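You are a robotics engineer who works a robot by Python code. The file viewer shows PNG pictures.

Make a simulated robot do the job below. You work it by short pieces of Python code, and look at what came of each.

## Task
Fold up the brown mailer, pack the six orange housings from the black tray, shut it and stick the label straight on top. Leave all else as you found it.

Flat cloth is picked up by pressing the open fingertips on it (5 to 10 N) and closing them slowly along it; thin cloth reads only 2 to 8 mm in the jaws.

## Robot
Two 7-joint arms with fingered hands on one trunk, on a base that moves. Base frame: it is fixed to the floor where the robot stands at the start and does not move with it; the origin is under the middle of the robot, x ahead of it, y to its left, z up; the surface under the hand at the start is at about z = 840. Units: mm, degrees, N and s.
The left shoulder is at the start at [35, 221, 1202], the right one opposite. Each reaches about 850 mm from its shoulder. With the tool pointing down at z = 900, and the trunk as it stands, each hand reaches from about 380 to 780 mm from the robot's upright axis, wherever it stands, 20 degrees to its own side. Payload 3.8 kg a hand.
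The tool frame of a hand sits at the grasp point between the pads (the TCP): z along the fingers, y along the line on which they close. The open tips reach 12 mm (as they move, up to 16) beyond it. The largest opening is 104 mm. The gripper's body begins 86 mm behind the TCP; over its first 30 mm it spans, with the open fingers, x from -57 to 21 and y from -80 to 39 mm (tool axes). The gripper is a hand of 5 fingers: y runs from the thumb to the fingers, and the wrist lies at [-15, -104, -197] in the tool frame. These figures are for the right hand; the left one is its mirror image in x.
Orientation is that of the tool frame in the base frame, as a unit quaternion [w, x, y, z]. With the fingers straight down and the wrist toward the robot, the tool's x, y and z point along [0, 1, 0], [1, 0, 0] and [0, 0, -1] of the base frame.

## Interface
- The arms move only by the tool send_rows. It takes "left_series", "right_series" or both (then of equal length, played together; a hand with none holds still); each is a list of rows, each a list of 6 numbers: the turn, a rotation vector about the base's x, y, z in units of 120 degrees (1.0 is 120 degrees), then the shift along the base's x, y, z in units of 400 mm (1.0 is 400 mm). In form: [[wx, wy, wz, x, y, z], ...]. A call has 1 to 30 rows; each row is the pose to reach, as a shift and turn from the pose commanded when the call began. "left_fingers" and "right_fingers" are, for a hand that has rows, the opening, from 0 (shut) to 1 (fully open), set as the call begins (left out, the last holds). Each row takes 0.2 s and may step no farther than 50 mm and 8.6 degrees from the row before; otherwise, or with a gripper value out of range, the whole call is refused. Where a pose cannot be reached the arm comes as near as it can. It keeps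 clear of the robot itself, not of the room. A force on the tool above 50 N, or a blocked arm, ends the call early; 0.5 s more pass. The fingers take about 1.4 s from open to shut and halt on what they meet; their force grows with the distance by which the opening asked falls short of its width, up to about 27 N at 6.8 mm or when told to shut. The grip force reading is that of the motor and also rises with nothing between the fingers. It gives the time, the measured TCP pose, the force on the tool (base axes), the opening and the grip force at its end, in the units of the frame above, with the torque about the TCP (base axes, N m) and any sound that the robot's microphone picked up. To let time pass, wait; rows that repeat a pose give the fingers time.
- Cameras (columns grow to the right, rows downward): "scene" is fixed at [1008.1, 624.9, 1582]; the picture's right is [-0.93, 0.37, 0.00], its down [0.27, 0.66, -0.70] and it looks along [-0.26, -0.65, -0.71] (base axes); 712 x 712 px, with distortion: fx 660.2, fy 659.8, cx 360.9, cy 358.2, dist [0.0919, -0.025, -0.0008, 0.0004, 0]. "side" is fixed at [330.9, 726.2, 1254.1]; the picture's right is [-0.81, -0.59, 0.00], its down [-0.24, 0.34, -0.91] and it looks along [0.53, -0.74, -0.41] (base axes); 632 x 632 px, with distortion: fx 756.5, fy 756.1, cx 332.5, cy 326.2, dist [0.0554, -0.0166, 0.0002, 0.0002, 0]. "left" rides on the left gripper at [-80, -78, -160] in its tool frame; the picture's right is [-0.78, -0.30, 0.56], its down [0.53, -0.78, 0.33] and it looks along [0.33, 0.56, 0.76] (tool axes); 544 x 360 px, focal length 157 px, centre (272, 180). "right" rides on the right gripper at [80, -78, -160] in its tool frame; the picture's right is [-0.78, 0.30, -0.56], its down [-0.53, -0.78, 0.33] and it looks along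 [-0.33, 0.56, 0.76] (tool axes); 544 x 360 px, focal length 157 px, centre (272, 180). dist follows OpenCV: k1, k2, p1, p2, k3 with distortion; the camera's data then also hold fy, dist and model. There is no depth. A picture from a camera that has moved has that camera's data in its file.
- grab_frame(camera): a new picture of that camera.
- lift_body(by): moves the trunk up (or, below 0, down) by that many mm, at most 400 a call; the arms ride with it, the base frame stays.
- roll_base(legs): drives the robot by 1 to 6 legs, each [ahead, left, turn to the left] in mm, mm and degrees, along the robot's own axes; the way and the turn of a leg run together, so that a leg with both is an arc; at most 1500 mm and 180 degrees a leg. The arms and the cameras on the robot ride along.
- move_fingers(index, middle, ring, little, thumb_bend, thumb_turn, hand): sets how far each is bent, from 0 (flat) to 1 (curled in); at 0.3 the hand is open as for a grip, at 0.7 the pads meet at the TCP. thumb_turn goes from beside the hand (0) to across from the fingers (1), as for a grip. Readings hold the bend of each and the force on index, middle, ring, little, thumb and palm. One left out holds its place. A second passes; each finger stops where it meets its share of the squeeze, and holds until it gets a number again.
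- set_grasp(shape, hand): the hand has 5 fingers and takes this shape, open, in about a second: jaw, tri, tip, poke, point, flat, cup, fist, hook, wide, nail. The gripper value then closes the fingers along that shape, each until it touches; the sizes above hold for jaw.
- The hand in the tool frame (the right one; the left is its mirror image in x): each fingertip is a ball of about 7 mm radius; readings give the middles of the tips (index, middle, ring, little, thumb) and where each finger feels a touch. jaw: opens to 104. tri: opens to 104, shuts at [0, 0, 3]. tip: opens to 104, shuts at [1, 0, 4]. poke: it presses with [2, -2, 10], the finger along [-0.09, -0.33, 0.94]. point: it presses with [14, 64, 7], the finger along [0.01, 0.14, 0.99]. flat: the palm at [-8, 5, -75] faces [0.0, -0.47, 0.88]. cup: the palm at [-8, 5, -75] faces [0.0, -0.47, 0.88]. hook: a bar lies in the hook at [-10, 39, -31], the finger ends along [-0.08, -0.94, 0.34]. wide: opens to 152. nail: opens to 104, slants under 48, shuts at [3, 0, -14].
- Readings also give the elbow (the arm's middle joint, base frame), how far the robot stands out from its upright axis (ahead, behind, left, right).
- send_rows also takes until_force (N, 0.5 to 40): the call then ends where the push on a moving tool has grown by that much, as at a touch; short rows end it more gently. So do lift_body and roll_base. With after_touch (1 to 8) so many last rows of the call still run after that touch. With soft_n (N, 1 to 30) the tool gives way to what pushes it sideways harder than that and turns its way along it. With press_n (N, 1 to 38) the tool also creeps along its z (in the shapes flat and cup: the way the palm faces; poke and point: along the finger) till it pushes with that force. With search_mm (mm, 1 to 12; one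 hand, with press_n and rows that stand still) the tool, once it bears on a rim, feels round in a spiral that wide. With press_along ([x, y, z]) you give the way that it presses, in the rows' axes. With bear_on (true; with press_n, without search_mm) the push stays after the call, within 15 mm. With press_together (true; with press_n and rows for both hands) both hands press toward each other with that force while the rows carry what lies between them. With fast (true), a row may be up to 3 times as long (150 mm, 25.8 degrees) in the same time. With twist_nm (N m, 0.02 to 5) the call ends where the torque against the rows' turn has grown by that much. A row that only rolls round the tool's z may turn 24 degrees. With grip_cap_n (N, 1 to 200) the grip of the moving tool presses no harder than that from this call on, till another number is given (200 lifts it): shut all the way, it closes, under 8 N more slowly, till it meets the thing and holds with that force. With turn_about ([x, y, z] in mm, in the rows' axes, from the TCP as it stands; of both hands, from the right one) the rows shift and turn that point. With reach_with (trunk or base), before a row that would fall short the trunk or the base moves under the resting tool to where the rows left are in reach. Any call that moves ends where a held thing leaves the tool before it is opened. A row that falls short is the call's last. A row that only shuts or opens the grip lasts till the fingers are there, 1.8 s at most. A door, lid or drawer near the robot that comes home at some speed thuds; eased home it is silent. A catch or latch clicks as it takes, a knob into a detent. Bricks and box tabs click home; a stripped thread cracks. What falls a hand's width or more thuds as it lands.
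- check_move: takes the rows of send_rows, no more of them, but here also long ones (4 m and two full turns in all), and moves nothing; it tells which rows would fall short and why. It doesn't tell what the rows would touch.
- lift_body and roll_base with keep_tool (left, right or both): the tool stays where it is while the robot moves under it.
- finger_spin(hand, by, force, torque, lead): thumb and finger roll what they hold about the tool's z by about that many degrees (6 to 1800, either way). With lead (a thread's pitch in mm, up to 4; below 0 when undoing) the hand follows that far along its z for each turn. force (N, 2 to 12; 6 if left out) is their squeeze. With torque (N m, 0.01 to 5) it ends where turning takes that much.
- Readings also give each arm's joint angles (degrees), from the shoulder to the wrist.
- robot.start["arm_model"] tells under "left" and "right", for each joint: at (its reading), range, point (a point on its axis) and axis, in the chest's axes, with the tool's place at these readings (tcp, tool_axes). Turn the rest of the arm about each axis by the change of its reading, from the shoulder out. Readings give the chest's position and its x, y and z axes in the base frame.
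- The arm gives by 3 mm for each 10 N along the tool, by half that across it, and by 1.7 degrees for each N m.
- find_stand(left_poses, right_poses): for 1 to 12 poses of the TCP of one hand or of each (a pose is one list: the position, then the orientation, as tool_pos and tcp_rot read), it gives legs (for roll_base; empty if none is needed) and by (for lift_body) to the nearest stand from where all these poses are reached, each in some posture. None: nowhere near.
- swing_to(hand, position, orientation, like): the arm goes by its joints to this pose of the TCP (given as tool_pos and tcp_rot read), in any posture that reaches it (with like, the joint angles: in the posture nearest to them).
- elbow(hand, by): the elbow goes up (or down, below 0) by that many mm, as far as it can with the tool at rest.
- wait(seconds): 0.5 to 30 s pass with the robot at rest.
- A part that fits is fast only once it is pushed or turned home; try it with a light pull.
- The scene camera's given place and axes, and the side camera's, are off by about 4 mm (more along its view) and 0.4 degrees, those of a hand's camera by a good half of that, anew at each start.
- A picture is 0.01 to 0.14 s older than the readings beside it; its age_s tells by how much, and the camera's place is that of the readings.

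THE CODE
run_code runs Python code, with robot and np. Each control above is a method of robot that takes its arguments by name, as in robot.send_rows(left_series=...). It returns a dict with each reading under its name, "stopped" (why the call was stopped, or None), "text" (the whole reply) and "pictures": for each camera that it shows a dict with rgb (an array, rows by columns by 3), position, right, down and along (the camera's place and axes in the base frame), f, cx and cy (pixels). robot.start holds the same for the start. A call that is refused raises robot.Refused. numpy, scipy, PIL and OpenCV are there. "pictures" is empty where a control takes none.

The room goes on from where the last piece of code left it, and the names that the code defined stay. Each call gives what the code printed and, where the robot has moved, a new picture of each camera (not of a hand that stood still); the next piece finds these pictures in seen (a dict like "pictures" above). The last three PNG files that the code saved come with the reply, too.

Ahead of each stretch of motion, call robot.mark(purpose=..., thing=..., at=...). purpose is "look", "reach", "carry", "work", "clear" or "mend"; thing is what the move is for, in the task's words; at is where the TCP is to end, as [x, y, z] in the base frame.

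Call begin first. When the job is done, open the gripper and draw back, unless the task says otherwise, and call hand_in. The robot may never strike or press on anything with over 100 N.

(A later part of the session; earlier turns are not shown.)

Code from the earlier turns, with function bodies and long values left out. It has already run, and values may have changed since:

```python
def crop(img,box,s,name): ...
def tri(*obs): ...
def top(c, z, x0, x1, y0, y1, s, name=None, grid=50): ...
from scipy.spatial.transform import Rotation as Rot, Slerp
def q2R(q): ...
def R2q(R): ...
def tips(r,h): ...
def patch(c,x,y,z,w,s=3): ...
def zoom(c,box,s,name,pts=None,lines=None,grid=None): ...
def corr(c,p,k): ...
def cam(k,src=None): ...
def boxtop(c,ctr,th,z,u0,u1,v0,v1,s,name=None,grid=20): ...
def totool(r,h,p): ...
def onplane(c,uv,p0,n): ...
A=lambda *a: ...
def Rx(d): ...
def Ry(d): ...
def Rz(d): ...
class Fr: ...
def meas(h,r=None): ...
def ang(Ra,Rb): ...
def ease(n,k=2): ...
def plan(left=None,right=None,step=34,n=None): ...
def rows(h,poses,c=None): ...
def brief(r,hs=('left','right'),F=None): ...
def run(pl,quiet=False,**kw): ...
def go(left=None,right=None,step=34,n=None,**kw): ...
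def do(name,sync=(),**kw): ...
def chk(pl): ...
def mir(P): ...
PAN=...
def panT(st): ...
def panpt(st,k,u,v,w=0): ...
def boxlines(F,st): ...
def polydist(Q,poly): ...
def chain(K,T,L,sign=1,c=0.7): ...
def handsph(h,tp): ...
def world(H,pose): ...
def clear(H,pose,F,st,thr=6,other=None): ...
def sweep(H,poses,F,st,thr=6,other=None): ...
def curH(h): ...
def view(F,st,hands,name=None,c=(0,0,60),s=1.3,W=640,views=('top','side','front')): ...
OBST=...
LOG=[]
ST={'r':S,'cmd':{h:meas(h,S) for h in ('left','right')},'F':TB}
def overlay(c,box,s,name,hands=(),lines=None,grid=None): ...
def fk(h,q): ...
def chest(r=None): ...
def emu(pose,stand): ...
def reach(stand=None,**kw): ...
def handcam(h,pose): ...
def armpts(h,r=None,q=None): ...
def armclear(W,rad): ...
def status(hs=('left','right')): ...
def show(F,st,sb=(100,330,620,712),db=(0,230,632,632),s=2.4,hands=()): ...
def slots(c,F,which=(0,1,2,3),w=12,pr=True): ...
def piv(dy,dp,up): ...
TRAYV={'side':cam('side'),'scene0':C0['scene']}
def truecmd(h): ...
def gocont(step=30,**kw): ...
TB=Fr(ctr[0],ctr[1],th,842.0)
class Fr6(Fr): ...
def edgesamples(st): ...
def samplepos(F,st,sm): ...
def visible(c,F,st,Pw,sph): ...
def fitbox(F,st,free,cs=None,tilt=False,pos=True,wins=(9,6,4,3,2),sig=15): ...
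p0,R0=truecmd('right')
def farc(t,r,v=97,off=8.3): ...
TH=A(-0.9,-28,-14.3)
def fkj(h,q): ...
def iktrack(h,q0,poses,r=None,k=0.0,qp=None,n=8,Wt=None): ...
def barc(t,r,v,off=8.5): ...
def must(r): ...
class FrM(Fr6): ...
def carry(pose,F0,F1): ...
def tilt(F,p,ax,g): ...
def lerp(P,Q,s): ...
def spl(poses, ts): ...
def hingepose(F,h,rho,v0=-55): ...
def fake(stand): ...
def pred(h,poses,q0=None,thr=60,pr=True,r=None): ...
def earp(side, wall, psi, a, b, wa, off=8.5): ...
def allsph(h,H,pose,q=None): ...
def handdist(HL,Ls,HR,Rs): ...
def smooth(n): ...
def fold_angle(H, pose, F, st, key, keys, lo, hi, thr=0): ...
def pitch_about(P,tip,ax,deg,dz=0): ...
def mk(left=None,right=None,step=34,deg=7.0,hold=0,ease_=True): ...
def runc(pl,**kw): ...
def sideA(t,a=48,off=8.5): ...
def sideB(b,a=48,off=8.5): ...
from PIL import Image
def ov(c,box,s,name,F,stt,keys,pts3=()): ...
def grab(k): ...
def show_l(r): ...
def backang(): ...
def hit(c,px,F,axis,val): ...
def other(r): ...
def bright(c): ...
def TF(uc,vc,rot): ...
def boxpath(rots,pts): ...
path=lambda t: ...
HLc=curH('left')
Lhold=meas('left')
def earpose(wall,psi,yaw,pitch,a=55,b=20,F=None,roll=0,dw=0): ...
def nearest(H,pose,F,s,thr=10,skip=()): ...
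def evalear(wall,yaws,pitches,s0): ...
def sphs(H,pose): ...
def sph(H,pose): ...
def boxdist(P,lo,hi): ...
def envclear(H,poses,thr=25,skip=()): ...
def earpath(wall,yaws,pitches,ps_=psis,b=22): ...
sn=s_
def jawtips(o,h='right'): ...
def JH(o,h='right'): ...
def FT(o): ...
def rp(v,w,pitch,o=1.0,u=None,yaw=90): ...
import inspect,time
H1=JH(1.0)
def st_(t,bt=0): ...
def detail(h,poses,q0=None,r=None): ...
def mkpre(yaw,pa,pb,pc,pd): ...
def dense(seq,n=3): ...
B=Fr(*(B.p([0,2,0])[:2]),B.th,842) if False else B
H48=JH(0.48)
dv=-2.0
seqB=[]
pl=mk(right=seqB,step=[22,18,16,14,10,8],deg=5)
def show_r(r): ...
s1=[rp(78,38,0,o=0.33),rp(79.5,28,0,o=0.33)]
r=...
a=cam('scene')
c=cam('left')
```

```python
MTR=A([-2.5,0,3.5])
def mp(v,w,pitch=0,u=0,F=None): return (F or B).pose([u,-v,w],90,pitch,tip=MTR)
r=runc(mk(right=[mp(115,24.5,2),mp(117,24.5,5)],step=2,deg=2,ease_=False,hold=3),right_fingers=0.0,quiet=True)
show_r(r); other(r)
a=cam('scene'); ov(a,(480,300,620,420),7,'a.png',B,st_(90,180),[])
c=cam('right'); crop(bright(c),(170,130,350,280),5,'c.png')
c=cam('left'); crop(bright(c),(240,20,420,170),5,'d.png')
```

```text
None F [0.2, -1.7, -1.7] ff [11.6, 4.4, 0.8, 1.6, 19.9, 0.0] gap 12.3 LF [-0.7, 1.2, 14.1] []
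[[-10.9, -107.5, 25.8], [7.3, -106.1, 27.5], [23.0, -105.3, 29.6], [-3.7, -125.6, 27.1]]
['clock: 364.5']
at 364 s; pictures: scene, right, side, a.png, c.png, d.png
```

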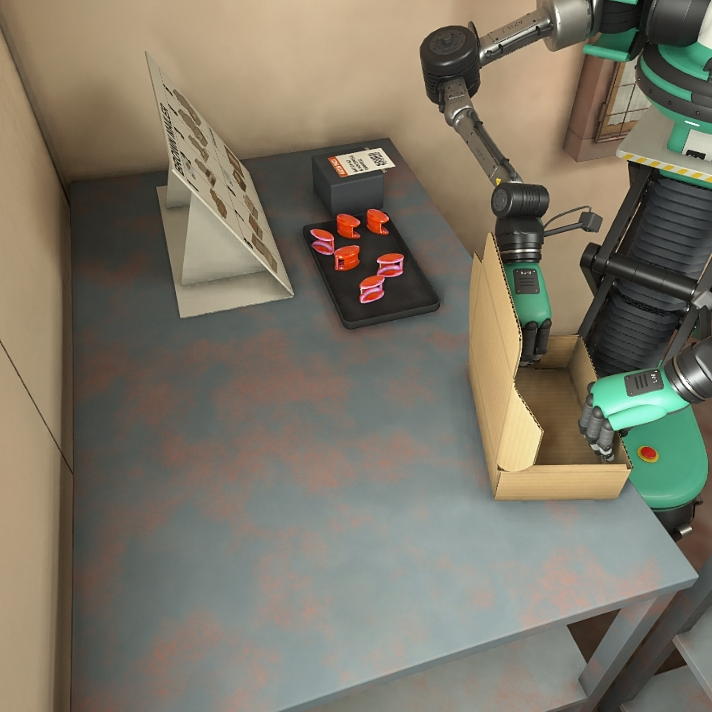

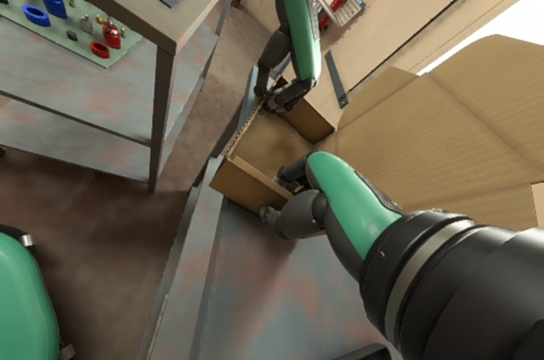

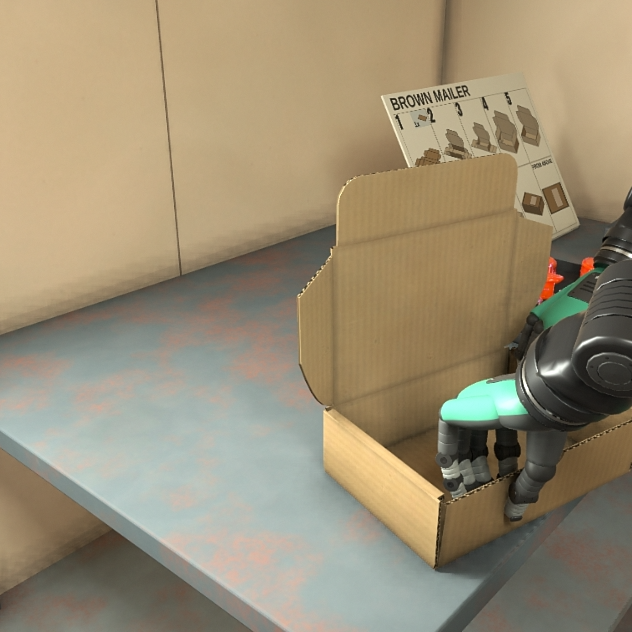

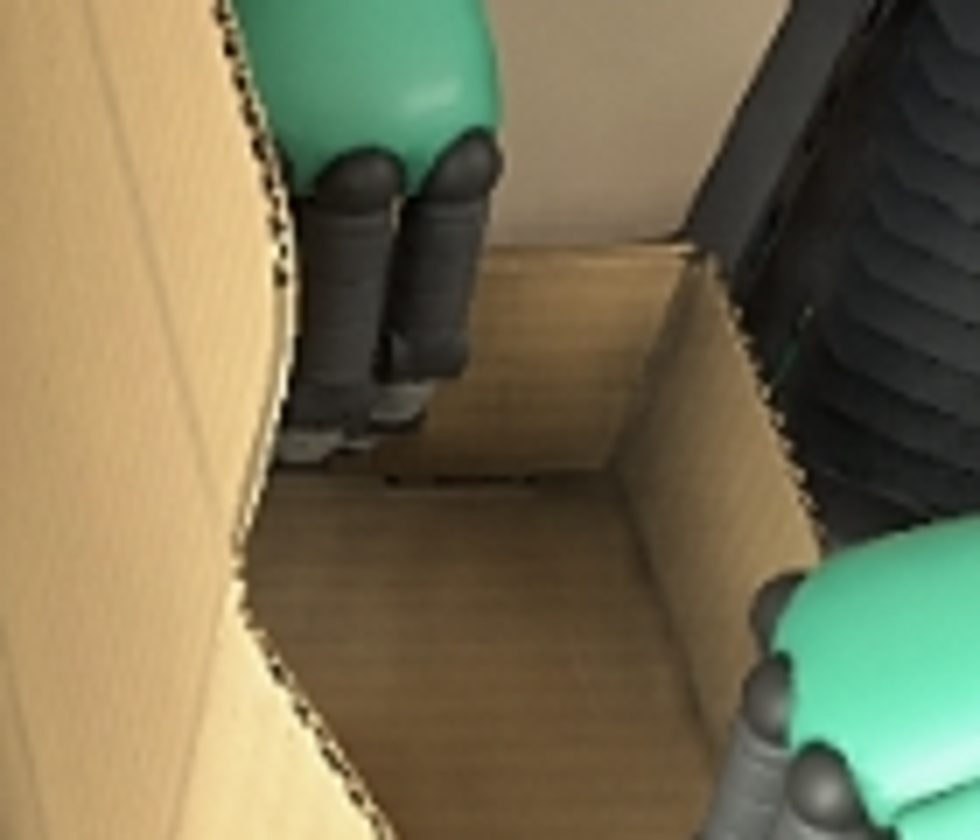

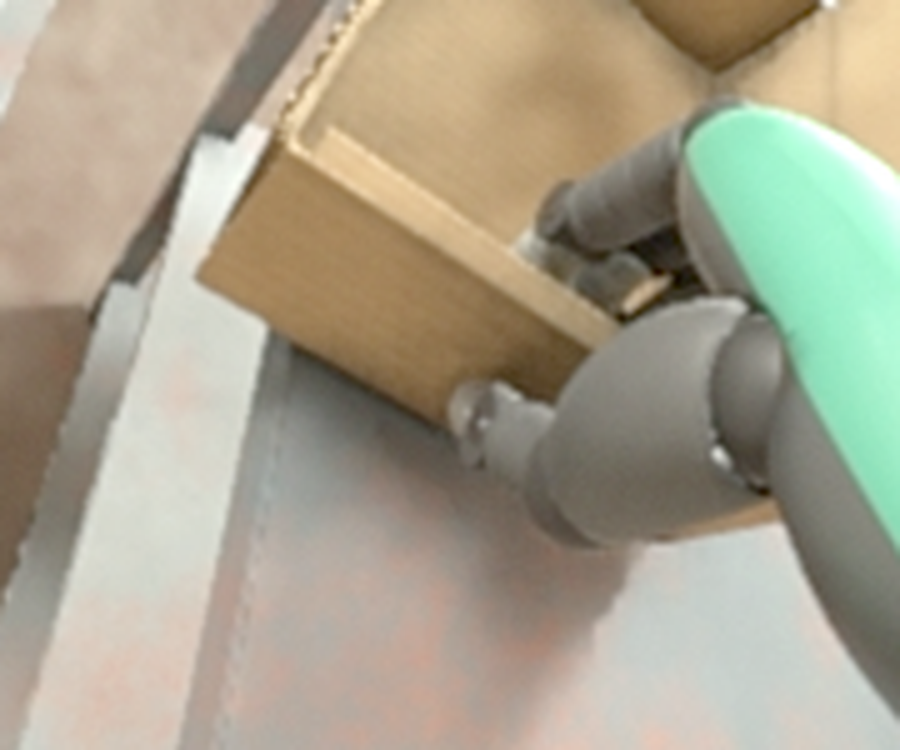

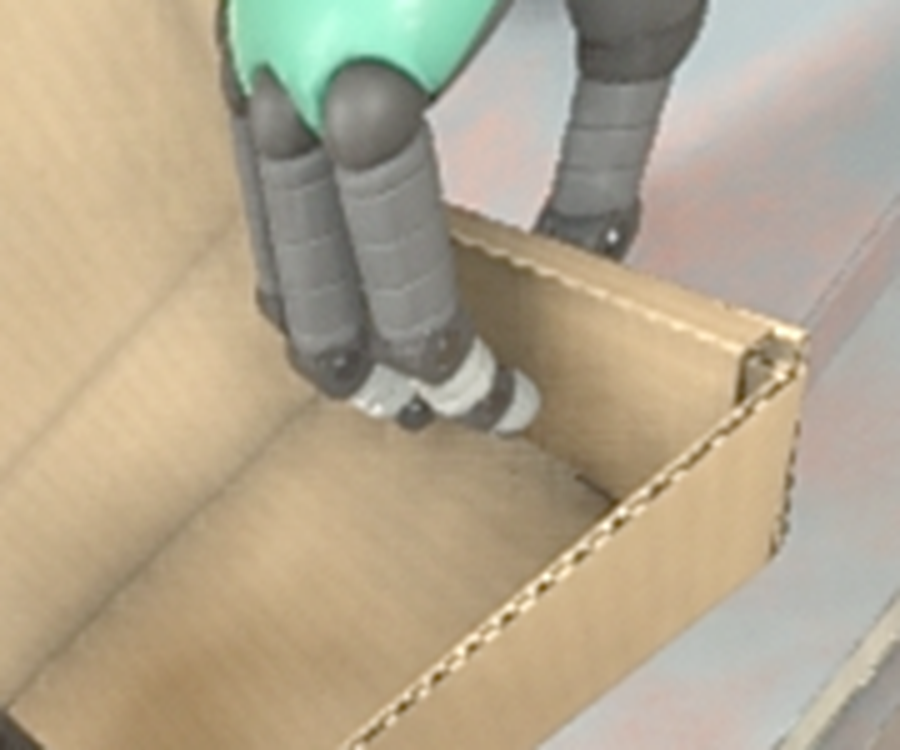

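```python
r=ST['r']
for k in ['flL','flR','tuck','lid']: print(k,PAN[k])
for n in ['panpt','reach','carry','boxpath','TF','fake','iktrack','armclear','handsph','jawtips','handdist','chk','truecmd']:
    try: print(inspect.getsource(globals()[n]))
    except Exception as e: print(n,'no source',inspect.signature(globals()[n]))
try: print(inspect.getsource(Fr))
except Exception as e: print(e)
print(np.round(B.R.T@B.pose([0,0,0],0,0,30)[1],2))
for h in ('left','right'):
    P,_=armpts(h,r=r,q=A(r[h+'_joint angles'])); print(h,np.round(TB.inv(P[0])),r[h+'_joint angles'])
print(H1)
```

```text
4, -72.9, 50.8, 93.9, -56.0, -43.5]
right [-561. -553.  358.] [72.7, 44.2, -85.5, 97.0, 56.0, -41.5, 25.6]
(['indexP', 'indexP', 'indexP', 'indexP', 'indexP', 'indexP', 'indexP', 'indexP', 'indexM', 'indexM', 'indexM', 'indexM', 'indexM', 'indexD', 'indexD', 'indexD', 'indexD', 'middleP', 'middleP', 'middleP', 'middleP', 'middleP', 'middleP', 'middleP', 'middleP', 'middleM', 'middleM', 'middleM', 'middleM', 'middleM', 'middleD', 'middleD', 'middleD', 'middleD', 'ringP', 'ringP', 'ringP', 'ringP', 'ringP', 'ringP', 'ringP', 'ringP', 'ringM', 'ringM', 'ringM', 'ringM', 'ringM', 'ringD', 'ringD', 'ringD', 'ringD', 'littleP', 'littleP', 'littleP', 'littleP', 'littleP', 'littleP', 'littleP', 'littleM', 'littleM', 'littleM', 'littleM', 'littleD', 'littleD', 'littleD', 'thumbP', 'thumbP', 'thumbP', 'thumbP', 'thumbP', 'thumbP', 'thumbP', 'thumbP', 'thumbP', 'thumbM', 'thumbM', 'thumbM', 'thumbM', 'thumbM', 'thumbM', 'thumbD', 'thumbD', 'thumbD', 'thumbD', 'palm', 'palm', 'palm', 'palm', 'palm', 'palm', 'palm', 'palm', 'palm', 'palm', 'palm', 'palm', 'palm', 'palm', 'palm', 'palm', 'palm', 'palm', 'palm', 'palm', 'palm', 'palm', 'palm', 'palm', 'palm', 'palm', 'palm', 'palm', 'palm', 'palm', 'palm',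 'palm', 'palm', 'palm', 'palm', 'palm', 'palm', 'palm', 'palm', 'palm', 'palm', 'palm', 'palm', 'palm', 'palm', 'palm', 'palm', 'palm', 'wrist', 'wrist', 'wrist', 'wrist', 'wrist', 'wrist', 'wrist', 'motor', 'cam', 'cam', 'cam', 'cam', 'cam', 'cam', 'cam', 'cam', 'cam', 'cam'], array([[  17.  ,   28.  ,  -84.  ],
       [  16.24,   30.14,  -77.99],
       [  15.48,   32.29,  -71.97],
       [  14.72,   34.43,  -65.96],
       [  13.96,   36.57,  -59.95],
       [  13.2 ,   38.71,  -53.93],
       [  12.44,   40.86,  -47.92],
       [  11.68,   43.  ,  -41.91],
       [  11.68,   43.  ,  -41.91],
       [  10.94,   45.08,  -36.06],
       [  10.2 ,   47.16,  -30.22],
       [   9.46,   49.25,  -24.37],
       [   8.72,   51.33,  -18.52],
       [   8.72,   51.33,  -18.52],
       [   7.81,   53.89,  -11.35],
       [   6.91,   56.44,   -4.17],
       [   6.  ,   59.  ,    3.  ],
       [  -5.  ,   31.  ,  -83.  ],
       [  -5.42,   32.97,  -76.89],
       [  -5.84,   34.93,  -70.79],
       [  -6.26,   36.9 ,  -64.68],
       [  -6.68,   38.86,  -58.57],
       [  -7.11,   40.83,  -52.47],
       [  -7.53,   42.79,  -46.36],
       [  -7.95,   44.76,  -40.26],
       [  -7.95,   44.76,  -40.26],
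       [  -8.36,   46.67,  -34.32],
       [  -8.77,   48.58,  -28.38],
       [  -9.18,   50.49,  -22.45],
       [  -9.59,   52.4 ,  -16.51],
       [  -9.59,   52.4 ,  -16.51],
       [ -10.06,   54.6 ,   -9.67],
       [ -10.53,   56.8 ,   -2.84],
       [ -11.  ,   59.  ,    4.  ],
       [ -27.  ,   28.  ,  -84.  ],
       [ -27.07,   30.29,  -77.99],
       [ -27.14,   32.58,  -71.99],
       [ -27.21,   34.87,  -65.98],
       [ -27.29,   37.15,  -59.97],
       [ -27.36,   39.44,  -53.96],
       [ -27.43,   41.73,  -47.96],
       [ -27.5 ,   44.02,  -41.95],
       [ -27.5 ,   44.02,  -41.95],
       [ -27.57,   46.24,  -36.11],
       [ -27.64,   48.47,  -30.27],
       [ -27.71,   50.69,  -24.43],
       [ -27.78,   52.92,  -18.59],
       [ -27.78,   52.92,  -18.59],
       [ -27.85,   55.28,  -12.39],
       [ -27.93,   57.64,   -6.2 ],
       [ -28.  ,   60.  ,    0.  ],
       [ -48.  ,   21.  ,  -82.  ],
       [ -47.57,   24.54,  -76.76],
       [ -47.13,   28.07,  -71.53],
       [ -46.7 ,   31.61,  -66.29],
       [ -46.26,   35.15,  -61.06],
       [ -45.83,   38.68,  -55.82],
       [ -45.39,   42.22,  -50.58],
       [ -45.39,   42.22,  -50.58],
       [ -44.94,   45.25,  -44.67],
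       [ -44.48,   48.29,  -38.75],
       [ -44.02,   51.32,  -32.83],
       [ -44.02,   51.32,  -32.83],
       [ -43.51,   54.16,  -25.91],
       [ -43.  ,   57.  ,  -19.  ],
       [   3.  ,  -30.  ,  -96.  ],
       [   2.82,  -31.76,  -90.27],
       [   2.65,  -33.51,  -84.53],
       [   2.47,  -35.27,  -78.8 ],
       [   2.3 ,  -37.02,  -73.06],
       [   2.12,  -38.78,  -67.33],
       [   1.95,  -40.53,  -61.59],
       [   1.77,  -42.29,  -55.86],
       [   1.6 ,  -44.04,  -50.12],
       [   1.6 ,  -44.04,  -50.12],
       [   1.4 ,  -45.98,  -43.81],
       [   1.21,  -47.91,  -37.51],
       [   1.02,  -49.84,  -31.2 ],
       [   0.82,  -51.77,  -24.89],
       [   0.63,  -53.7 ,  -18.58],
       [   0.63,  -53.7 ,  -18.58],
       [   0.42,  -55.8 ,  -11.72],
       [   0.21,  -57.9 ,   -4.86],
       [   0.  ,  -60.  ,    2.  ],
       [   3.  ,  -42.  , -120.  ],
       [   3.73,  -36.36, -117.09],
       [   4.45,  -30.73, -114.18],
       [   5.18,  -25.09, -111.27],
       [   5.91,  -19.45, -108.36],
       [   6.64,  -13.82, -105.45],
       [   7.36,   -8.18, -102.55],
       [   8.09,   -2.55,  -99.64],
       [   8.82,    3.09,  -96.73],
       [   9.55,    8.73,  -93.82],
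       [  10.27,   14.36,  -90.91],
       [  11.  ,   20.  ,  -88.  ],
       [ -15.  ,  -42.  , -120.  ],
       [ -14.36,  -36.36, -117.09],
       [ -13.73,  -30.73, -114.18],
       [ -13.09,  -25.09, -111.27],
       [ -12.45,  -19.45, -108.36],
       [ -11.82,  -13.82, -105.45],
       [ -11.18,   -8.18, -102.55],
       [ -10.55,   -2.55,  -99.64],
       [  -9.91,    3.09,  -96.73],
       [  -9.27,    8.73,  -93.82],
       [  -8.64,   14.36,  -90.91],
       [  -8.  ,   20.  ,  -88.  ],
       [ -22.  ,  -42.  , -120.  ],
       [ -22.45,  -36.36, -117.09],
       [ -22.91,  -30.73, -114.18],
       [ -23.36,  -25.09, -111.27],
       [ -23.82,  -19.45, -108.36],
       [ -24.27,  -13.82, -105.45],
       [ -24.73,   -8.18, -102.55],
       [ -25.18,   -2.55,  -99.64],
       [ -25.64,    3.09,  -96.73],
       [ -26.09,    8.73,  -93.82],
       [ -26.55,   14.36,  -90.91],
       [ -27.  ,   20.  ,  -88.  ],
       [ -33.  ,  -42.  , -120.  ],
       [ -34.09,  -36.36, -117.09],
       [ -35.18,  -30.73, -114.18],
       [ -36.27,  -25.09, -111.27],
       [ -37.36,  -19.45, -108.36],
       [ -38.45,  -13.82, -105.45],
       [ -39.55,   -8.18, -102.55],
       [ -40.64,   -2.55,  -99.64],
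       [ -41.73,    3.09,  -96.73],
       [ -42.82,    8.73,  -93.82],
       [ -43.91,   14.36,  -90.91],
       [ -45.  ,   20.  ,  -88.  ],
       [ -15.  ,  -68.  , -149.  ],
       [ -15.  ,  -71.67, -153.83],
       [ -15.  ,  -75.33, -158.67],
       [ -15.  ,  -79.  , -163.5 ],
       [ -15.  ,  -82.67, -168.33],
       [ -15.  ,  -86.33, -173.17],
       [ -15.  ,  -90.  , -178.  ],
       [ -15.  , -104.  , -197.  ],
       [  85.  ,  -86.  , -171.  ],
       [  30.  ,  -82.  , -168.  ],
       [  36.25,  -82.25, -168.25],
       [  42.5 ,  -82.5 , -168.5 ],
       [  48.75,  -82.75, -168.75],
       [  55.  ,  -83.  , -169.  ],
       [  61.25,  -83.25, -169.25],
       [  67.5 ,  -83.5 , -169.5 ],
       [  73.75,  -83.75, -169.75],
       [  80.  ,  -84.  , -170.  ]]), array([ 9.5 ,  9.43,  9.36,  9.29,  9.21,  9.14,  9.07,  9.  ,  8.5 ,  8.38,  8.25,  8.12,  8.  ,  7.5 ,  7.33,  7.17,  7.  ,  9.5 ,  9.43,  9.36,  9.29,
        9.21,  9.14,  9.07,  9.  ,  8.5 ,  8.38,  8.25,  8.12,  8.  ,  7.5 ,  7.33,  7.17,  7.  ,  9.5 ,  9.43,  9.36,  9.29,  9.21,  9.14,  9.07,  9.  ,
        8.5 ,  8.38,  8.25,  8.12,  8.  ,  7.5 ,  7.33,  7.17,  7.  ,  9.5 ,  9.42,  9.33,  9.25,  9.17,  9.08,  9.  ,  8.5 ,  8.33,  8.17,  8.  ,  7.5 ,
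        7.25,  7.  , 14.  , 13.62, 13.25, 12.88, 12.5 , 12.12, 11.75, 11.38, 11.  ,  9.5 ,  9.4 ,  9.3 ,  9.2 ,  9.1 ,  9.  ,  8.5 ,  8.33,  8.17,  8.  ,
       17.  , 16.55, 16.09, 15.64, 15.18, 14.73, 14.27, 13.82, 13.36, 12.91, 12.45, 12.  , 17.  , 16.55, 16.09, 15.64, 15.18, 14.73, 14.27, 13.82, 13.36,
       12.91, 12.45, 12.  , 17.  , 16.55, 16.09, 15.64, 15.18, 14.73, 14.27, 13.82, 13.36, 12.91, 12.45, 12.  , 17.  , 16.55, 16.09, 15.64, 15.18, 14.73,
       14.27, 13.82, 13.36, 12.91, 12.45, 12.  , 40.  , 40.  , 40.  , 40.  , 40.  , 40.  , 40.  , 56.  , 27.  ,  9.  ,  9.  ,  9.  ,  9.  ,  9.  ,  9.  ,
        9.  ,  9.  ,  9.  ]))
at 364 s; pictures: none, as the robot has not moved
```

```python
for k in ['flL','flR','tuck','lid']: print(k,PAN[k])
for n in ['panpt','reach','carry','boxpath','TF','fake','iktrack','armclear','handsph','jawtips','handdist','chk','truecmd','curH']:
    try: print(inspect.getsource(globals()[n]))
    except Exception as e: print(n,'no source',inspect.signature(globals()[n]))
print(np.round(B.R.T@B.pose([0,0,0],0,0,30)[1],2))
for h in ('left','right'):
    P,_=armpts(h,r=r,q=A(r[h+'_joint angles'])); print(h,np.round(TB.inv(P[0])),r[h+'_joint angles'])
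```

```text
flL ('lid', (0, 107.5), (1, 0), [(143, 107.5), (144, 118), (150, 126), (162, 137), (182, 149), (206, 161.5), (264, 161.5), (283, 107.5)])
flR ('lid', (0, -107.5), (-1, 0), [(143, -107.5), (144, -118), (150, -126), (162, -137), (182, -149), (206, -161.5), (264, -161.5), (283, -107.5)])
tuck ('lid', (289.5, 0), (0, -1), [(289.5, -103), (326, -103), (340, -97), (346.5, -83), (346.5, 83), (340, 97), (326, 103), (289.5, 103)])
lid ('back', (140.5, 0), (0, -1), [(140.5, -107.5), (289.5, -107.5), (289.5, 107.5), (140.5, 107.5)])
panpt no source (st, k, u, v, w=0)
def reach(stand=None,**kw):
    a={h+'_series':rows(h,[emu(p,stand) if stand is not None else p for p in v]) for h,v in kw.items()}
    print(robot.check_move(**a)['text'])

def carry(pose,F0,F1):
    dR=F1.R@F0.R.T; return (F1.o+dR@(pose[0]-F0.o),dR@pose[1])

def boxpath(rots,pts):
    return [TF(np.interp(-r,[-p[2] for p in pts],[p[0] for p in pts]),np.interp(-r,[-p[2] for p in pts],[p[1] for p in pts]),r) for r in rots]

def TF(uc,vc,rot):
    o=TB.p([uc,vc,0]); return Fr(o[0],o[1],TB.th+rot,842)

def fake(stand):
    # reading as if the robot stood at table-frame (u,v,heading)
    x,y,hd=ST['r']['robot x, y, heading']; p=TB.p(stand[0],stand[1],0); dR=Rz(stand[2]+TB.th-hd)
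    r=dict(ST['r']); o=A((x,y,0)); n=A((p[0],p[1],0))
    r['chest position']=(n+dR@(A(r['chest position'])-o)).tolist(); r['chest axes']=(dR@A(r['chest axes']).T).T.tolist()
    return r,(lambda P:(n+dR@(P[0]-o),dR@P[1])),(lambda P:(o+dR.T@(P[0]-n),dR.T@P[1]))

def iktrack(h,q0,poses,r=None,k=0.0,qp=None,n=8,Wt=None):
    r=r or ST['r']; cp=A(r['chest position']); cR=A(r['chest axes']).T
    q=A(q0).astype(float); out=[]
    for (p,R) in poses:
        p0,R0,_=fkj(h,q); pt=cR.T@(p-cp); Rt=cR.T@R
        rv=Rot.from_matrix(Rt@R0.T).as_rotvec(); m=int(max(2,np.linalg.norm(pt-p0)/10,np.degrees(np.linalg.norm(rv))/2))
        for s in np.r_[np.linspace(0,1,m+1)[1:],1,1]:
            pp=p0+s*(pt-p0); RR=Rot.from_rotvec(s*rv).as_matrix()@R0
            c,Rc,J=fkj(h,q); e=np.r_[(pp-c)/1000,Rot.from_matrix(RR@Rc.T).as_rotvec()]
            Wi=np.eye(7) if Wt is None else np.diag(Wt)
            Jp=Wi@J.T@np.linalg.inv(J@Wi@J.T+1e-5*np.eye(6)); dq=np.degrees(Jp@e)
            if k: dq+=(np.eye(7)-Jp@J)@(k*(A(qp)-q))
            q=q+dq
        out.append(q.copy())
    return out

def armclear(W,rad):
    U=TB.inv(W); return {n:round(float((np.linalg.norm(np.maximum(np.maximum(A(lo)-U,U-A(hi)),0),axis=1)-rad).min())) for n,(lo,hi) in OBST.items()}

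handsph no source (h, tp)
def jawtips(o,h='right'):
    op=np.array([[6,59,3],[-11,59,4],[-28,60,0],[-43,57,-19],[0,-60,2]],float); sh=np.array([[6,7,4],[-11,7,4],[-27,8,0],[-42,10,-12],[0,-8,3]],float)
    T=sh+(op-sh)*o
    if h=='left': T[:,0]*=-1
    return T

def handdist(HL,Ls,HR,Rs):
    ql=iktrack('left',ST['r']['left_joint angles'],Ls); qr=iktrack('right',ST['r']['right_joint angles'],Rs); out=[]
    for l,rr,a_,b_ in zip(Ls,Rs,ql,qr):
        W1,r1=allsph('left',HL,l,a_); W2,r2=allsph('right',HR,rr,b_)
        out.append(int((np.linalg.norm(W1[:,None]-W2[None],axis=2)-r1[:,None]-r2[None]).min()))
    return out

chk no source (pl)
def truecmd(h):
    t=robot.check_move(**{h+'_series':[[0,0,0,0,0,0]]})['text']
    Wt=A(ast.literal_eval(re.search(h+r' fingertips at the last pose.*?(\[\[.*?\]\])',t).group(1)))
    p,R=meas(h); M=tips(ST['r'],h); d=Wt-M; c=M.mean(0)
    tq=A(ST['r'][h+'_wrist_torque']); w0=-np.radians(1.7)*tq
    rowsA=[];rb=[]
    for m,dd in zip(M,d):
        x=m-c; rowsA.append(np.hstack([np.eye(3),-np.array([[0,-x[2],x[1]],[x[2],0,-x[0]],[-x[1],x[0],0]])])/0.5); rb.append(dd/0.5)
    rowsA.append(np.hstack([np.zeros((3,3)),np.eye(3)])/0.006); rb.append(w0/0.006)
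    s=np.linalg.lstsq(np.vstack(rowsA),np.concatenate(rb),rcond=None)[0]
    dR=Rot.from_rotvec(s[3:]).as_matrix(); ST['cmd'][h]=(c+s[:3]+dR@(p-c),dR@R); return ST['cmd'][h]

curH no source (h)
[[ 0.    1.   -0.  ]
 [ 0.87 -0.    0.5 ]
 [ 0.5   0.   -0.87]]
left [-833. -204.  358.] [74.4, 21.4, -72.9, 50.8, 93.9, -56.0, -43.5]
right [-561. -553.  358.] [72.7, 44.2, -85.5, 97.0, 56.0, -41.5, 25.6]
at 364 s; pictures: none, as the robot has not moved
```

```python
print([l for l in ST['r']['text'].split('\n') if l.startswith(('stands','robot x','trunk'))]); print(OBST)
R0=A([[0,1,0],[1,0,0],[0,0,-1]],float).T
def ori(yaw=0,pitch=0,roll=0): return Rz(yaw)@Rx(roll)@Ry(-pitch)@R0
def bp(F,p,Rb,tip=(0,0,0)): R=F.R@Rb; return (F.p(p)-R@A(tip,float),R)
print(np.round(ori(0,30,0),2),np.round(B.R.T@B.pose([0,0,0],0,30,0)[1],2))
def TH(o): return A([0,-8-52*o,3-o])
SL=dict(sn); SL.update(front=88,back=87,lid=4,outR=90,brR=90,inR=90,feR=90)
def flappt(side,phi,a=39,s=85,off=8.5,st=None):
    st=dict(st or SL); st['fl'+side]=phi; sg=1 if side=='L' else -1
    return panpt(st,'fl'+side,140.5+s,sg*(107.5+a),-off)
def tuckpt(tau,a=42,v=0,off=8.5,st=None,lid=None):
    st=dict(st or SL); st['tuck']=tau
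    if lid is not None: st['lid']=lid
    return panpt(st,'tuck',289.5+a,v,-off)
print([np.round(flappt('L',p)).tolist() for p in (0,30,60,90,120,150,170)])
print([np.round(tuckpt(p)).tolist() for p in (0,30,60,90,120,150,170)])
def flapposes(F,side,rho,pi_,phis=(0,45,90,130,170),o=0.42):
    sg=1 if side=='L' else -1
    return [bp(F,flappt(side,p),ori(0,pi_,-sg*rho),TH(o if p<150 else 0.05)) for p in phis]
def tuckposes(F,v,yaw=0):
    return [bp(F,tuckpt(t,v=v,lid=l),ori(yaw,pt),TH(o)) for t,l,pt,o in ((0,4,30,.45),(60,4,30,.45),(110,4,28,.45),(170,25,25,.05),(110,62,30,.42))]
def wrist(h,p): return p[0]+p[1]@A([-15 if h=='right' else 15,-104,-197])
SH={h:armpts(h,r=r,q=A(r[h+'_joint angles']))[0][0] for h in ('left','right')}
for bx in [(-150,-90,35),(-170,-100,20),(-180,-100,10),(-165,-110,25)]:
    F=TF(*bx); print(bx,'corners u',[round(TB.inv(F.p([a_,b_,0]))[0]) for a_,b_ in ((-78,120),(-78,-120))],'v',[round(TB.inv(F.p([a_,b_,0]))[1]) for a_,b_ in ((-78,-120),(78,-120))])
    for rho,pi_ in ((60,20),(60,35),(75,30),(45,35)):
        print('  ',rho,pi_,'L',[int(np.linalg.norm(wrist('left',p)-SH['left'])) for p in flapposes(F,'L',rho,pi_,(28,60,90,130,170))],'R',[int(np.linalg.norm(wrist('right',p)-SH['right'])) for p in flapposes(F,'R',rho,pi_)])
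    print('   tuck L',[int(np.linalg.norm(wrist('left',p)-SH['left'])) for p in tuckposes(F,0)],'R',[int(np.linalg.norm(wrist('right',p)-SH['right'])) for p in tuckposes(F,0)])
```

```text
['trunk travel left (down, up): [-276.0, 181.0]', 'robot x, y, heading: [16.1, -177.6, 33.2]', 'stands out: [704.0, 377.0, 375.0, 472.0]']
{'table': ((-283, -900, -30), (415, 248, 0)), 'tray': ((-181, -575, 0), (-6, -275, 18)), 'parts': ((-165, -560, 0), (-10, -325, 50)), 'card': ((52, -800, 0), (246, -383, 300)), 'disp': ((-200, -720, 0), (-70, -590, 85)), 'sidetable': ((-1200, 170, -60), (-428, 900, -15)), 'board1': ((-635, 186, -20), (-585, 570, 70)), 'board2': ((-595, 186, 70), (-545, 570, 160)), 'board3': ((-552, 186, 160), (-498, 570, 250)), 'rwall': ((-1500, -1000, -842), (500, -872, 1200)), 'cabinet': ((-1400, -880, -130), (-755, -770, 600))}
Traceback (most recent call last):
  File "code199", line 2, in <module>
    R0=A([[0,1,0],[1,0,0],[0,0,-1]],float).T
       ~^^^^^^^^^^^^^^^^^^^^^^^^^^^^^^^^^^
ValueError: setting an array element with a sequence. The requested array has an inhomogeneous shape after 1 dimensions. The detected shape was (2,) + inhomogeneous part.
at 364 s; pictures: none, as the robot has not moved
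```

```python
RD0=np.array([[0,1,0],[1,0,0],[0,0,-1]],float).T
def ori(yaw=0,pitch=0,roll=0): return Rz(yaw)@Rx(roll)@Ry(-pitch)@RD0
def bp(F,p,Rb,tip=(0,0,0)): R=F.R@Rb; return (F.p(p)-R@np.array(tip,float),R)
print(np.round(ori(0,30,0),2),np.round(B.R.T@B.pose([0,0,0],0,30,0)[1],2))
def TH(o): return np.array([0,-8-52*o,3-o])
SL=dict(sn); SL.update(front=88,back=87,lid=4,outR=90,brR=90,inR=90,feR=90)
def flappt(side,phi,a=39,s=85,off=8.5,st=None):
    st=dict(st or SL); st['fl'+side]=phi; sg=1 if side=='L' else -1
    return panpt(st,'fl'+side,140.5+s,sg*(107.5+a),-off)
def tuckpt(tau,a=42,v=0,off=8.5,st=None,lid=None):
    st=dict(st or SL); st['tuck']=tau
    if lid is not None: st['lid']=lid
    return panpt(st,'tuck',289.5+a,v,-off)
print([np.round(flappt('L',p)).tolist() for p in (0,30,60,90,120,150,170)])
print([np.round(tuckpt(p)).tolist() for p in (0,30,60,90,120,150,170)])
def flapposes(F,side,rho,pi_,phis=(0,45,90,130,170),o=0.42):
    sg=1 if side=='L' else -1
    return [bp(F,flappt(side,p),ori(0,pi_,-sg*rho),TH(o if p<150 else 0.05)) for p in phis]
def tuckposes(F,v,yaw=0):
    return [bp(F,tuckpt(t,v=v,lid=l),ori(yaw,pt),TH(o)) for t,l,pt,o in ((0,4,30,.45),(60,4,30,.45),(110,4,28,.45),(170,25,25,.05),(110,62,30,.42))]
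def wrist_(h,p): return p[0]+p[1]@np.array([-15 if h=='right' else 15,-104,-197])
SH={h:armpts(h,r=r,q=A(r[h+'_joint angles']))[0][0] for h in ('left','right')}
for bx in [(-150,-90,35),(-170,-100,20),(-180,-100,10),(-165,-110,25)]:
    F=TF(*bx); print(bx,'corners u',[round(TB.inv(F.p([a_,b_,0]))[0]) for a_,b_ in ((-78,120),(-78,-120))],'v',[round(TB.inv(F.p([a_,b_,0]))[1]) for a_,b_ in ((-78,-120),(78,-120))])
    for rho,pi_ in ((60,20),(60,35),(75,30),(45,35)):
        print('  ',rho,pi_,'L',[int(np.linalg.norm(wrist_('left',p)-SH['left'])) for p in flapposes(F,'L',rho,pi_,(28,60,90,130,170))],'R',[int(np.linalg.norm(wrist_('right',p)-SH['right'])) for p in flapposes(F,'R',rho,pi_)])
    print('   tuck L',[int(np.linalg.norm(wrist_('left',p)-SH['left'])) for p in tuckposes(F,0)],'R',[int(np.linalg.norm(wrist_('right',p)-SH['right'])) for p in tuckposes(F,0)])
```

```text
[[ 0.    0.87  0.5 ]
 [ 1.    0.    0.  ]
 [ 0.    0.5  -0.87]] [[-0.    0.87  0.5 ]
 [ 1.    0.    0.  ]
 [ 0.    0.5  -0.87]]
[[87.0, 146.0, 150.0], [66.0, 146.0, 150.0], [49.0, 134.0, 149.0], [39.0, 116.0, 149.0], [40.0, 95.0, 149.0], [52.0, 78.0, 149.0], [63.0, 71.0, 150.0]]
[[85.0, 0.0, 256.0], [63.0, 0.0, 254.0], [45.0, 0.0, 242.0], [35.0, 0.0, 222.0], [37.0, 0.0, 199.0], [49.0, 0.0, 181.0], [62.0, 0.0, 174.0]]
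(-150, -90, 35) corners u [-283, -145] v [-233, -144]
   60 20 L [572, 554, 546, 552, 557] R [587, 558, 536, 534, 533]
   60 35 L [543, 526, 520, 527, 539] R [550, 521, 500, 499, 503]
   75 30 L [561, 544, 536, 543, 551] R [573, 545, 524, 522, 522]
   45 35 L [537, 520, 514, 523, 535] R [539, 510, 489, 490, 494]
   tuck L [617, 581, 576, 560, 502] R [540, 500, 496, 478, 412]
(-170, -100, 20) corners u [-284, -202] v [-239, -186]
   60 20 L [627, 606, 593, 591, 589] R [491, 462, 447, 452, 459]
   60 35 L [588, 568, 556, 555, 558] R [463, 436, 423, 431, 443]
   75 30 L [612, 592, 579, 577, 577] R [482, 455, 441, 448, 456]
   45 35 L [578, 558, 546, 546, 550] R [456, 428, 416, 425, 439]
   tuck L [593, 553, 548, 529, 461] R [524, 490, 485, 471, 421]
(-180, -100, 10) corners u [-278, -236] v [-232, -205]
   60 20 L [670, 648, 633, 626, 620] R [434, 408, 399, 410, 422]
   60 35 L [627, 606, 591, 585, 582] R [416, 392, 387, 401, 419]
   75 30 L [653, 633, 617, 610, 605] R [431, 407, 400, 412, 427]
   45 35 L [614, 593, 578, 573, 571] R [412, 387, 383, 398, 417]
   tuck L [584, 543, 538, 519, 449] R [524, 495, 492, 481, 445]
(-165, -110, 25) corners u [-286, -185] v [-252, -186]
   60 20 L [599, 580, 568, 569, 571] R [517, 488, 469, 472, 475]
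   60 35 L [564, 545, 535, 538, 544] R [485, 457, 440, 445, 453]
   75 30 L [586, 567, 556, 557, 561] R [506, 478, 461, 464, 469]
   45 35 L [556, 537, 527, 530, 537] R [476, 447, 431, 437, 447]
   tuck L [597, 558, 553, 535, 470] R [517, 480, 476, 460, 404]
at 364 s; pictures: none, as the robot has not moved
```

```python
print(type(LOG),len(LOG),type(LOG[-1]))
x=LOG[-1]
print(list(x.keys()) if isinstance(x,dict) else [type(i) for i in x])
idx=[i for i,e in enumerate(LOG) if 'click' in str((e if isinstance(e,dict) else e[-1]).get('text',''))] if True else None
print(idx)
for i in range(idx[0]-2,idx[0]+1):
    e=LOG[i] if isinstance(LOG[i],dict) else LOG[i][-1]
    print(i,e.get('stopped'),e['right_force'],e['right_finger forces'],e.get('right_touch'),e['left_force'],e['left_finger forces'])
    Lp=A(e['left_tool_pos']); LR=Rot.from_quat(np.roll(e['left_tcp_rot'],-1)).as_matrix()
    Rp=A(e['right_tool_pos']); RR=Rot.from_quat(np.roll(e['right_tcp_rot'],-1)).as_matrix()
    print('  left tips in left tool',np.round((tips(e,'left')-Lp)@LR,1).tolist())
    print('  right tips in left tool',np.round((tips(e,'right')-Lp)@LR,1).tolist())
    print('  right tips in right tool',np.round((tips(e,'right')-Rp)@RR,1).tolist())
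    print('  right axes in left tool',np.round(LR.T@RR,2).tolist(),'left axes',np.round(LR,2).tolist(), 'z tips',np.round(tips(e,'right')[:,2]-842,1))
```

```text
<class 'list'> 157 <class 'dict'>
['stopped', 'text', 'clock', 'left_tool_pos', 'left_tcp_rot', 'left_force', 'left_mean force', 'left_wrist_torque', 'left_finger_gap', 'left_finger_force', 'left_shape', 'left_bend', 'left_finger forces', 'left_fingertips', 'left_touch', 'left_joint angles', 'left_elbow', 'right_tool_pos', 'right_tcp_rot', 'right_force', 'right_mean force', 'right_wrist_torque', 'right_finger_gap', 'right_finger_force', 'right_shape', 'right_bend', 'right_finger forces', 'right_fingertips', 'right_touch', 'right_joint angles', 'right_elbow', "right joints allow a turn about the tool's z of", 'trunk travel left (down, up)', 'robot x, y, heading', 'stands out', 'chest position', 'chest axes', 'stops so far', 'pictures']
[140]
138 None [-0.8, -0.3, 0.5] [0.0, 0.0, 0.0, 0.0, 0.1, 0.0] None [0.6, -1.2, 2.6] [12.8, 4.7, 1.7, 0.7, 20.0, 0.0]
  left tips in left tool [[-6.3, 20.1, 3.2], [11.5, 18.9, 2.6], [28.0, 19.0, -0.6], [44.0, 17.9, -12.6], [-0.9, 1.6, -0.2]]
  right tips in left tool [[-49.9, 1.7, -52.5], [-51.2, 18.6, -51.2], [-54.0, 35.0, -53.9], [-63.9, 50.2, -71.4], [-162.6, -13.1, -26.6]]
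  right tips in right tool [[6.3, 57.4, 3.8], [-10.6, 58.9, 4.4], [-27.1, 59.8, 0.6], [-42.4, 57.4, -19.2], [0.3, -59.0, 0.7]]
  right axes in left tool [[0.17, 0.95, 0.25], [-0.98, 0.18, -0.02], [-0.07, -0.24, 0.97]] left axes [[0.12, 0.99, 0.07], [0.99, -0.12, -0.01], [-0.0, 0.07, -1.0]] z tips [ 77.9  77.7  81.6 100.   51.1]
139 None [0.5, -4.0, 24.3] [0.1, 24.5, 0.0, 0.0, 0.0, 0.0] [None, [-9.0, 68.3, 10.2], None, None, None] [1.2, 1.8, 8.7] [13.5, 5.3, 3.3, 1.2, 22.2, 0.0]
  left tips in left tool [[-6.1, 20.3, 4.1], [11.0, 19.9, 3.1], [26.8, 17.6, -0.3], [42.2, 18.3, -11.5], [-0.1, 2.4, -0.2]]
  right tips in left tool [[-44.8, 2.9, -44.1], [-41.0, 21.4, -46.5], [-49.1, 36.2, -45.9], [-60.3, 50.9, -62.9], [-155.3, -11.6, -9.7]]
  right tips in right tool [[6.3, 57.4, 3.8], [-11.2, 65.0, 2.7], [-27.1, 59.8, 0.6], [-42.4, 57.4, -19.2], [0.3, -59.0, 0.7]]
  right axes in left tool [[0.16, 0.93, 0.32], [-0.98, 0.18, -0.01], [-0.06, -0.32, 0.95]] left axes [[0.12, 0.99, 0.07], [0.99, -0.12, -0.01], [-0.0, 0.07, -1.0]] z tips [67.9 71.6 72.1 90.2 32.7]
140 None [2.2, -1.4, 35.3] [0.0, 35.8, 0.1, 0.1, 0.0, 0.0] [None, [-10.7, 68.8, 7.9], None, None, None] [0.9, 1.0, 6.5] [12.9, 5.1, 3.3, 0.8, 20.8, 0.0]
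  left tips in left tool [[-6.1, 20.3, 4.1], [10.5, 20.1, 3.4], [26.8, 17.6, -0.3], [43.2, 18.1, -12.8], [0.2, 0.5, -0.3]]
  right tips in left tool [[-46.9, 1.7, -39.6], [-42.6, 19.6, -44.0], [-51.6, 35.0, -41.6], [-63.4, 49.4, -58.4], [-156.1, -13.3, -1.5]]
  right tips in right tool [[6.3, 57.4, 3.8], [-10.3, 66.1, 1.4], [-27.1, 59.8, 0.6], [-42.4, 57.4, -19.2], [0.3, -59.0, 0.7]]
  right axes in left tool [[0.17, 0.92, 0.35], [-0.98, 0.18, 0.01], [-0.06, -0.35, 0.94]] left axes [[0.11, 0.99, 0.07], [0.99, -0.11, -0.01], [-0.0, 0.07, -1.0]] z tips [63.9 69.6 68.3 86.1 24.8]
at 364 s; pictures: none, as the robot has not moved
```

```python
sn.update(outR=90,brR=90,inR=90,feR=90,front=88,back=86,lid=5)
F6,s2=fitbox(B,sn,['front','back','lid','flL','tuck'])
Bn=F6.flat(); print(np.round(Bn.o,1),round(Bn.th,2),{k:round(float(v),1) for k,v in s2.items()})
print(TB.inv(Bn.o),Bn.th-TB.th, 'old',TB.inv(B.o),B.th-TB.th)
for h in ('left','right'): print(h,np.round([Bn.inv(p) for p in tips(ST['r'],h)],1).tolist(), np.round(Bn.inv(ST['cmd'][h][0]),1),np.round(Bn.inv(meas(h)[0]),1))
a,b=show(Bn,s2,sb=(420,200,712,540),db=(260,130,632,600),s=3)
```

```text
Fr6([562.3, 171.1, 842.0, -20.4, 0.0, 0.0]) {'front': 86.4, 'back': 84.7, 'lid': 4.3, 'flL': 27.3, 'tuck': 1.1} med 0.46 n 426
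[562.3 171.1 842. ] -20.42 {'front': 86.4, 'feL': 90.0, 'feR': 90.0, 'back': 84.7, 'lid': 4.3, 'flL': 27.3, 'tuck': 1.1, 'beR': 90.0, 'beL': 90.0, 'outL': 90.0, 'brL': 90.0, 'inL': 90.0, 'outR': 90.0, 'brR': 90.0, 'inR': 90.0}
[-207.47   -6.02    0.  ] -15.583966821299711 old [-207.98   -6.42    0.  ] -15.877123800732797
left [[-74.3, 36.6, 28.6], [-71.6, 53.8, 29.2], [-70.6, 70.0, 32.6], [-67.0, 85.5, 44.8], [-84.1, 44.6, 28.4]] [-77.   42.8  23. ] [-74.4  43.1  32.6]
right [[-11.9, -107.9, 25.8], [6.3, -106.7, 27.5], [22.0, -105.9, 29.6], [37.2, -106.6, 41.2], [-4.7, -126.1, 27.1]] [  -3.5 -117.8   28. ] [  -4.8 -118.9   28. ]
at 364 s; pictures: a.png, b.png
```

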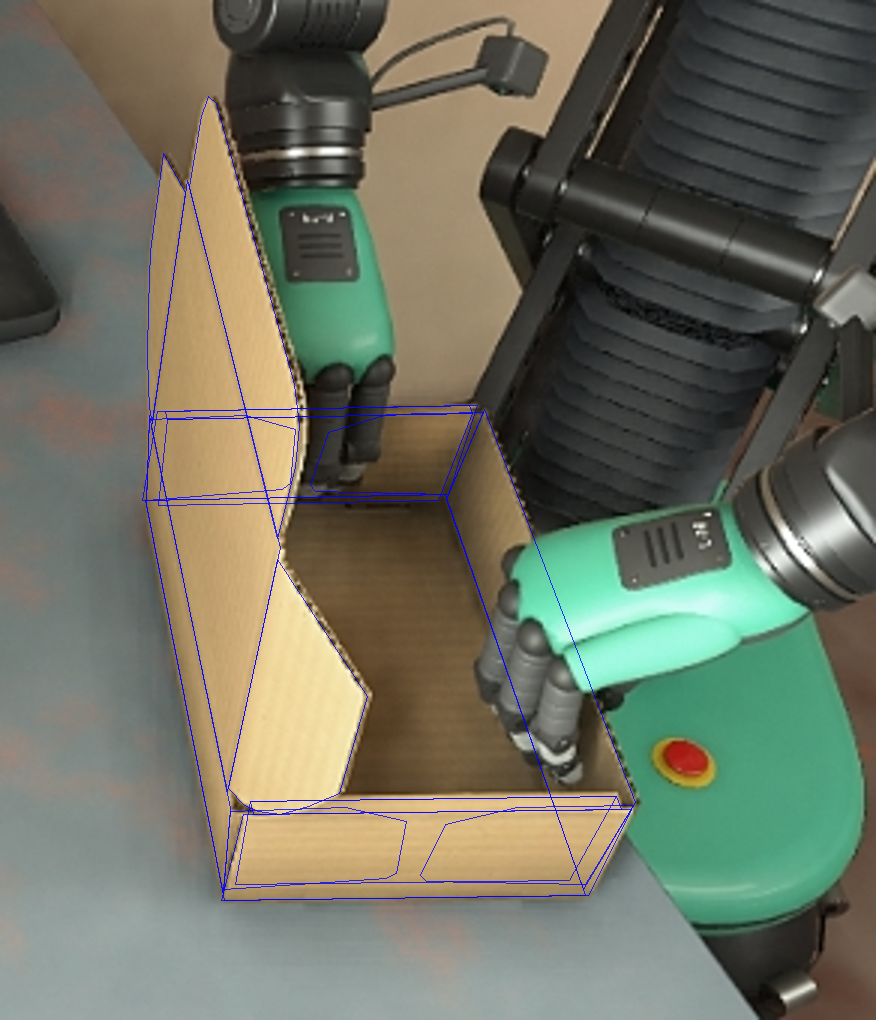

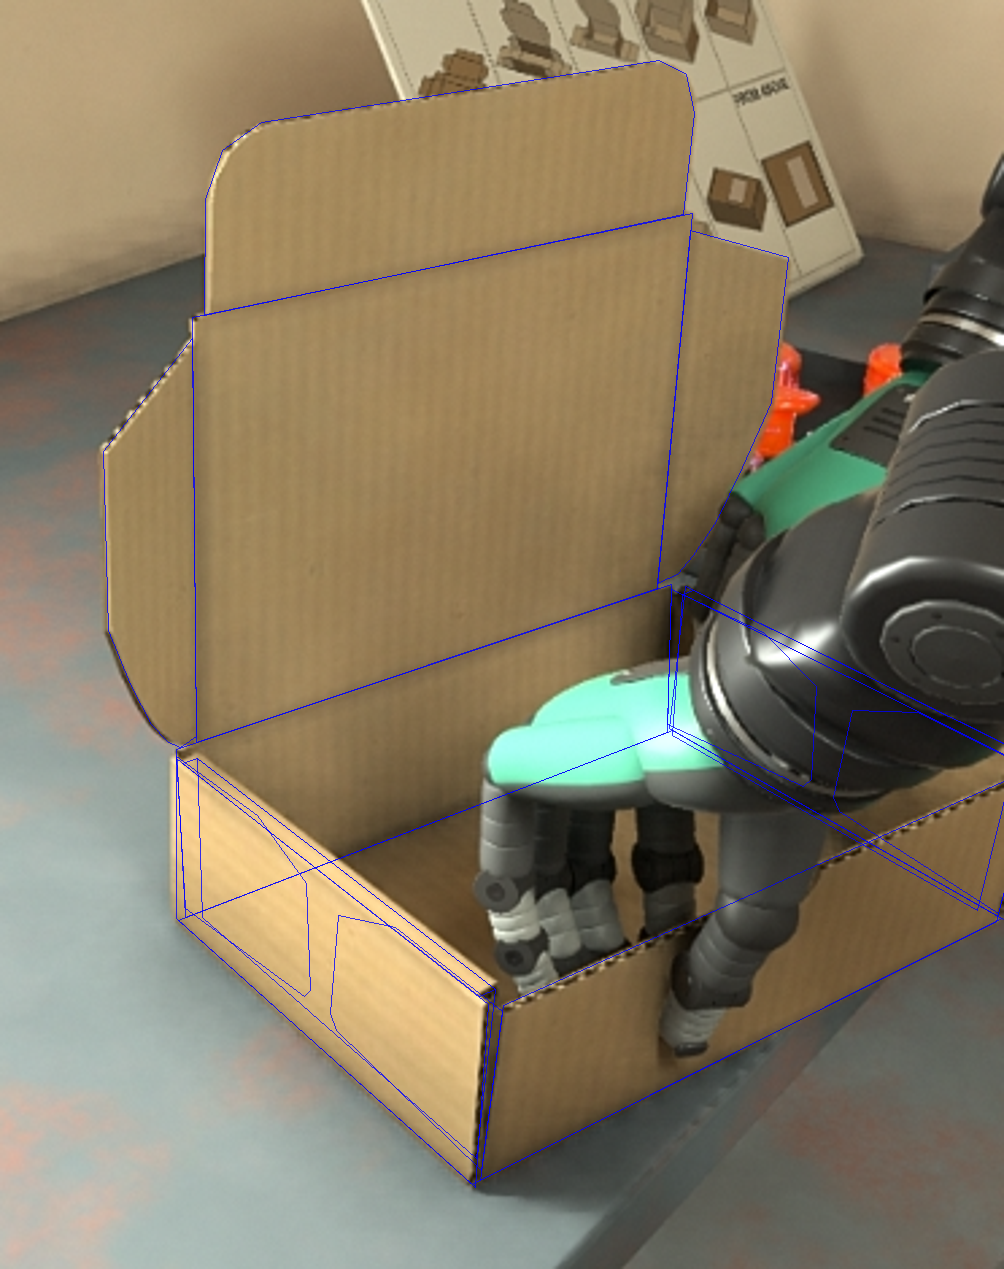

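```python
TRAYV['scene4']=a; TRAYV['side4']=b
B=Bn; sn.update(s2)
Lm=meas('left'); Lfree=(Lm[0]+A([0,0,2.5]),ST['cmd']['left'][1]); Rfree=ST['cmd']['right']
c0=TB.inv(B.o); r0_=B.th-TB.th; tgt=(-142,-95,30)
Fs=[TF(c0[0]+(tgt[0]-c0[0])*t,c0[1]+(tgt[1]-c0[1])*t,r0_+(tgt[2]-r0_)*t) for t in np.linspace(0,1,9)]
dz=[2,2.5,2.5,2.5,2.5,2.5,2.5,2,0]
def upz(p,d): return (p[0]+A([0,0,d]),p[1])
Ls=[upz(carry(Lfree,B,F),d) for F,d in zip(Fs,dz)]; Rs=[upz(carry(Rfree,B,F),d) for F,d in zip(Fs,dz)]
Rs[-1]=upz(Rs[-1],-2.5)
ql=pred('left',Ls,thr=100); qr=pred('right',Rs,thr=100)
HLc=curH('left'); HRc=curH('right')
print(handdist(HLc,Ls,HRc,Rs)); print(envclear(HRc,Rs))
Bw=Fs[-1]; HL1=JH(1.0,'left'); ML=np.array([11,59,4.])
way=[bp(Bw,[-22,50,85],ori(0,6),ML),bp(Bw,[-52,-40,100],ori(-3,12),ML),bp(Bw,[-55,-113,84],ori(-5,15),ML),bp(Bw,[-55,-113,66],ori(-5,15),ML)]
pred('left',Ls+way,thr=100); print(handdist(HL1,Ls+way,HRc,Rs+[Rs[-1]]*4)[-5:])
print([nearest(HL1,p,Bw,sn,thr=12) for p in way])
reach(left=Ls[2::2],right=Rs[2::2])
```

```text
left q_end [77, 13, -86, 76, 43, -61, 55] margin [93, 36, 61, 49, 70, 54, 117] {'board2': 94, 'board3': 54}
  right q_end [78, 22, -73, 18, 118, -79, -95] margin [92, 45, 61, 16, 46, 36, 77] {'card': 46}
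[103, 103, 103, 103, 103, 103, 103, 103, 103]
{'table': (16.2, 'indexD', 8)}
  left q_end [75, -9, -93, 72, 20, -70, 82] margin [91, 14, 54, 49, 70, 40, 90] {'board2': 94, 'board3': 54}
[103, 109, 34, -10, 3]
[{}, {}, {'middleD-brR': 11.7, 'middleD-inR': 11.7}, {'indexD-feR': 7.3, 'middleD-feR': -3.4, 'indexD-outR': 3.8, 'middleM-outR': 11.5, 'middleD-outR': -2.2, 'indexD-brR': 3.8, 'middleM-brR': 10.8, 'middleD-brR': -6.3, 'ringD-brR': 9.5, 'indexD-inR': 9.7, 'middleM-inR': 10.8, 'middleD-inR': -6.2, 'ringD-inR': 9.5}]
every row is in reach
left fingertips at the last pose, as now bent (base frame): [[539.0, 78.0, 874.0], [533.0, 94.0, 873.0], [527.0, 109.0, 877.0], [524.0, 125.0, 889.0], [526.0, 81.0, 875.0]]
right fingertips at the last pose, as now bent (base frame): [[655.0, -24.0, 866.0], [671.0, -16.0, 867.0], [686.0, -8.0, 870.0], [700.0, -3.0, 881.0], [670.0, -37.0, 866.0]]
at 364 s; pictures: scene, side
```

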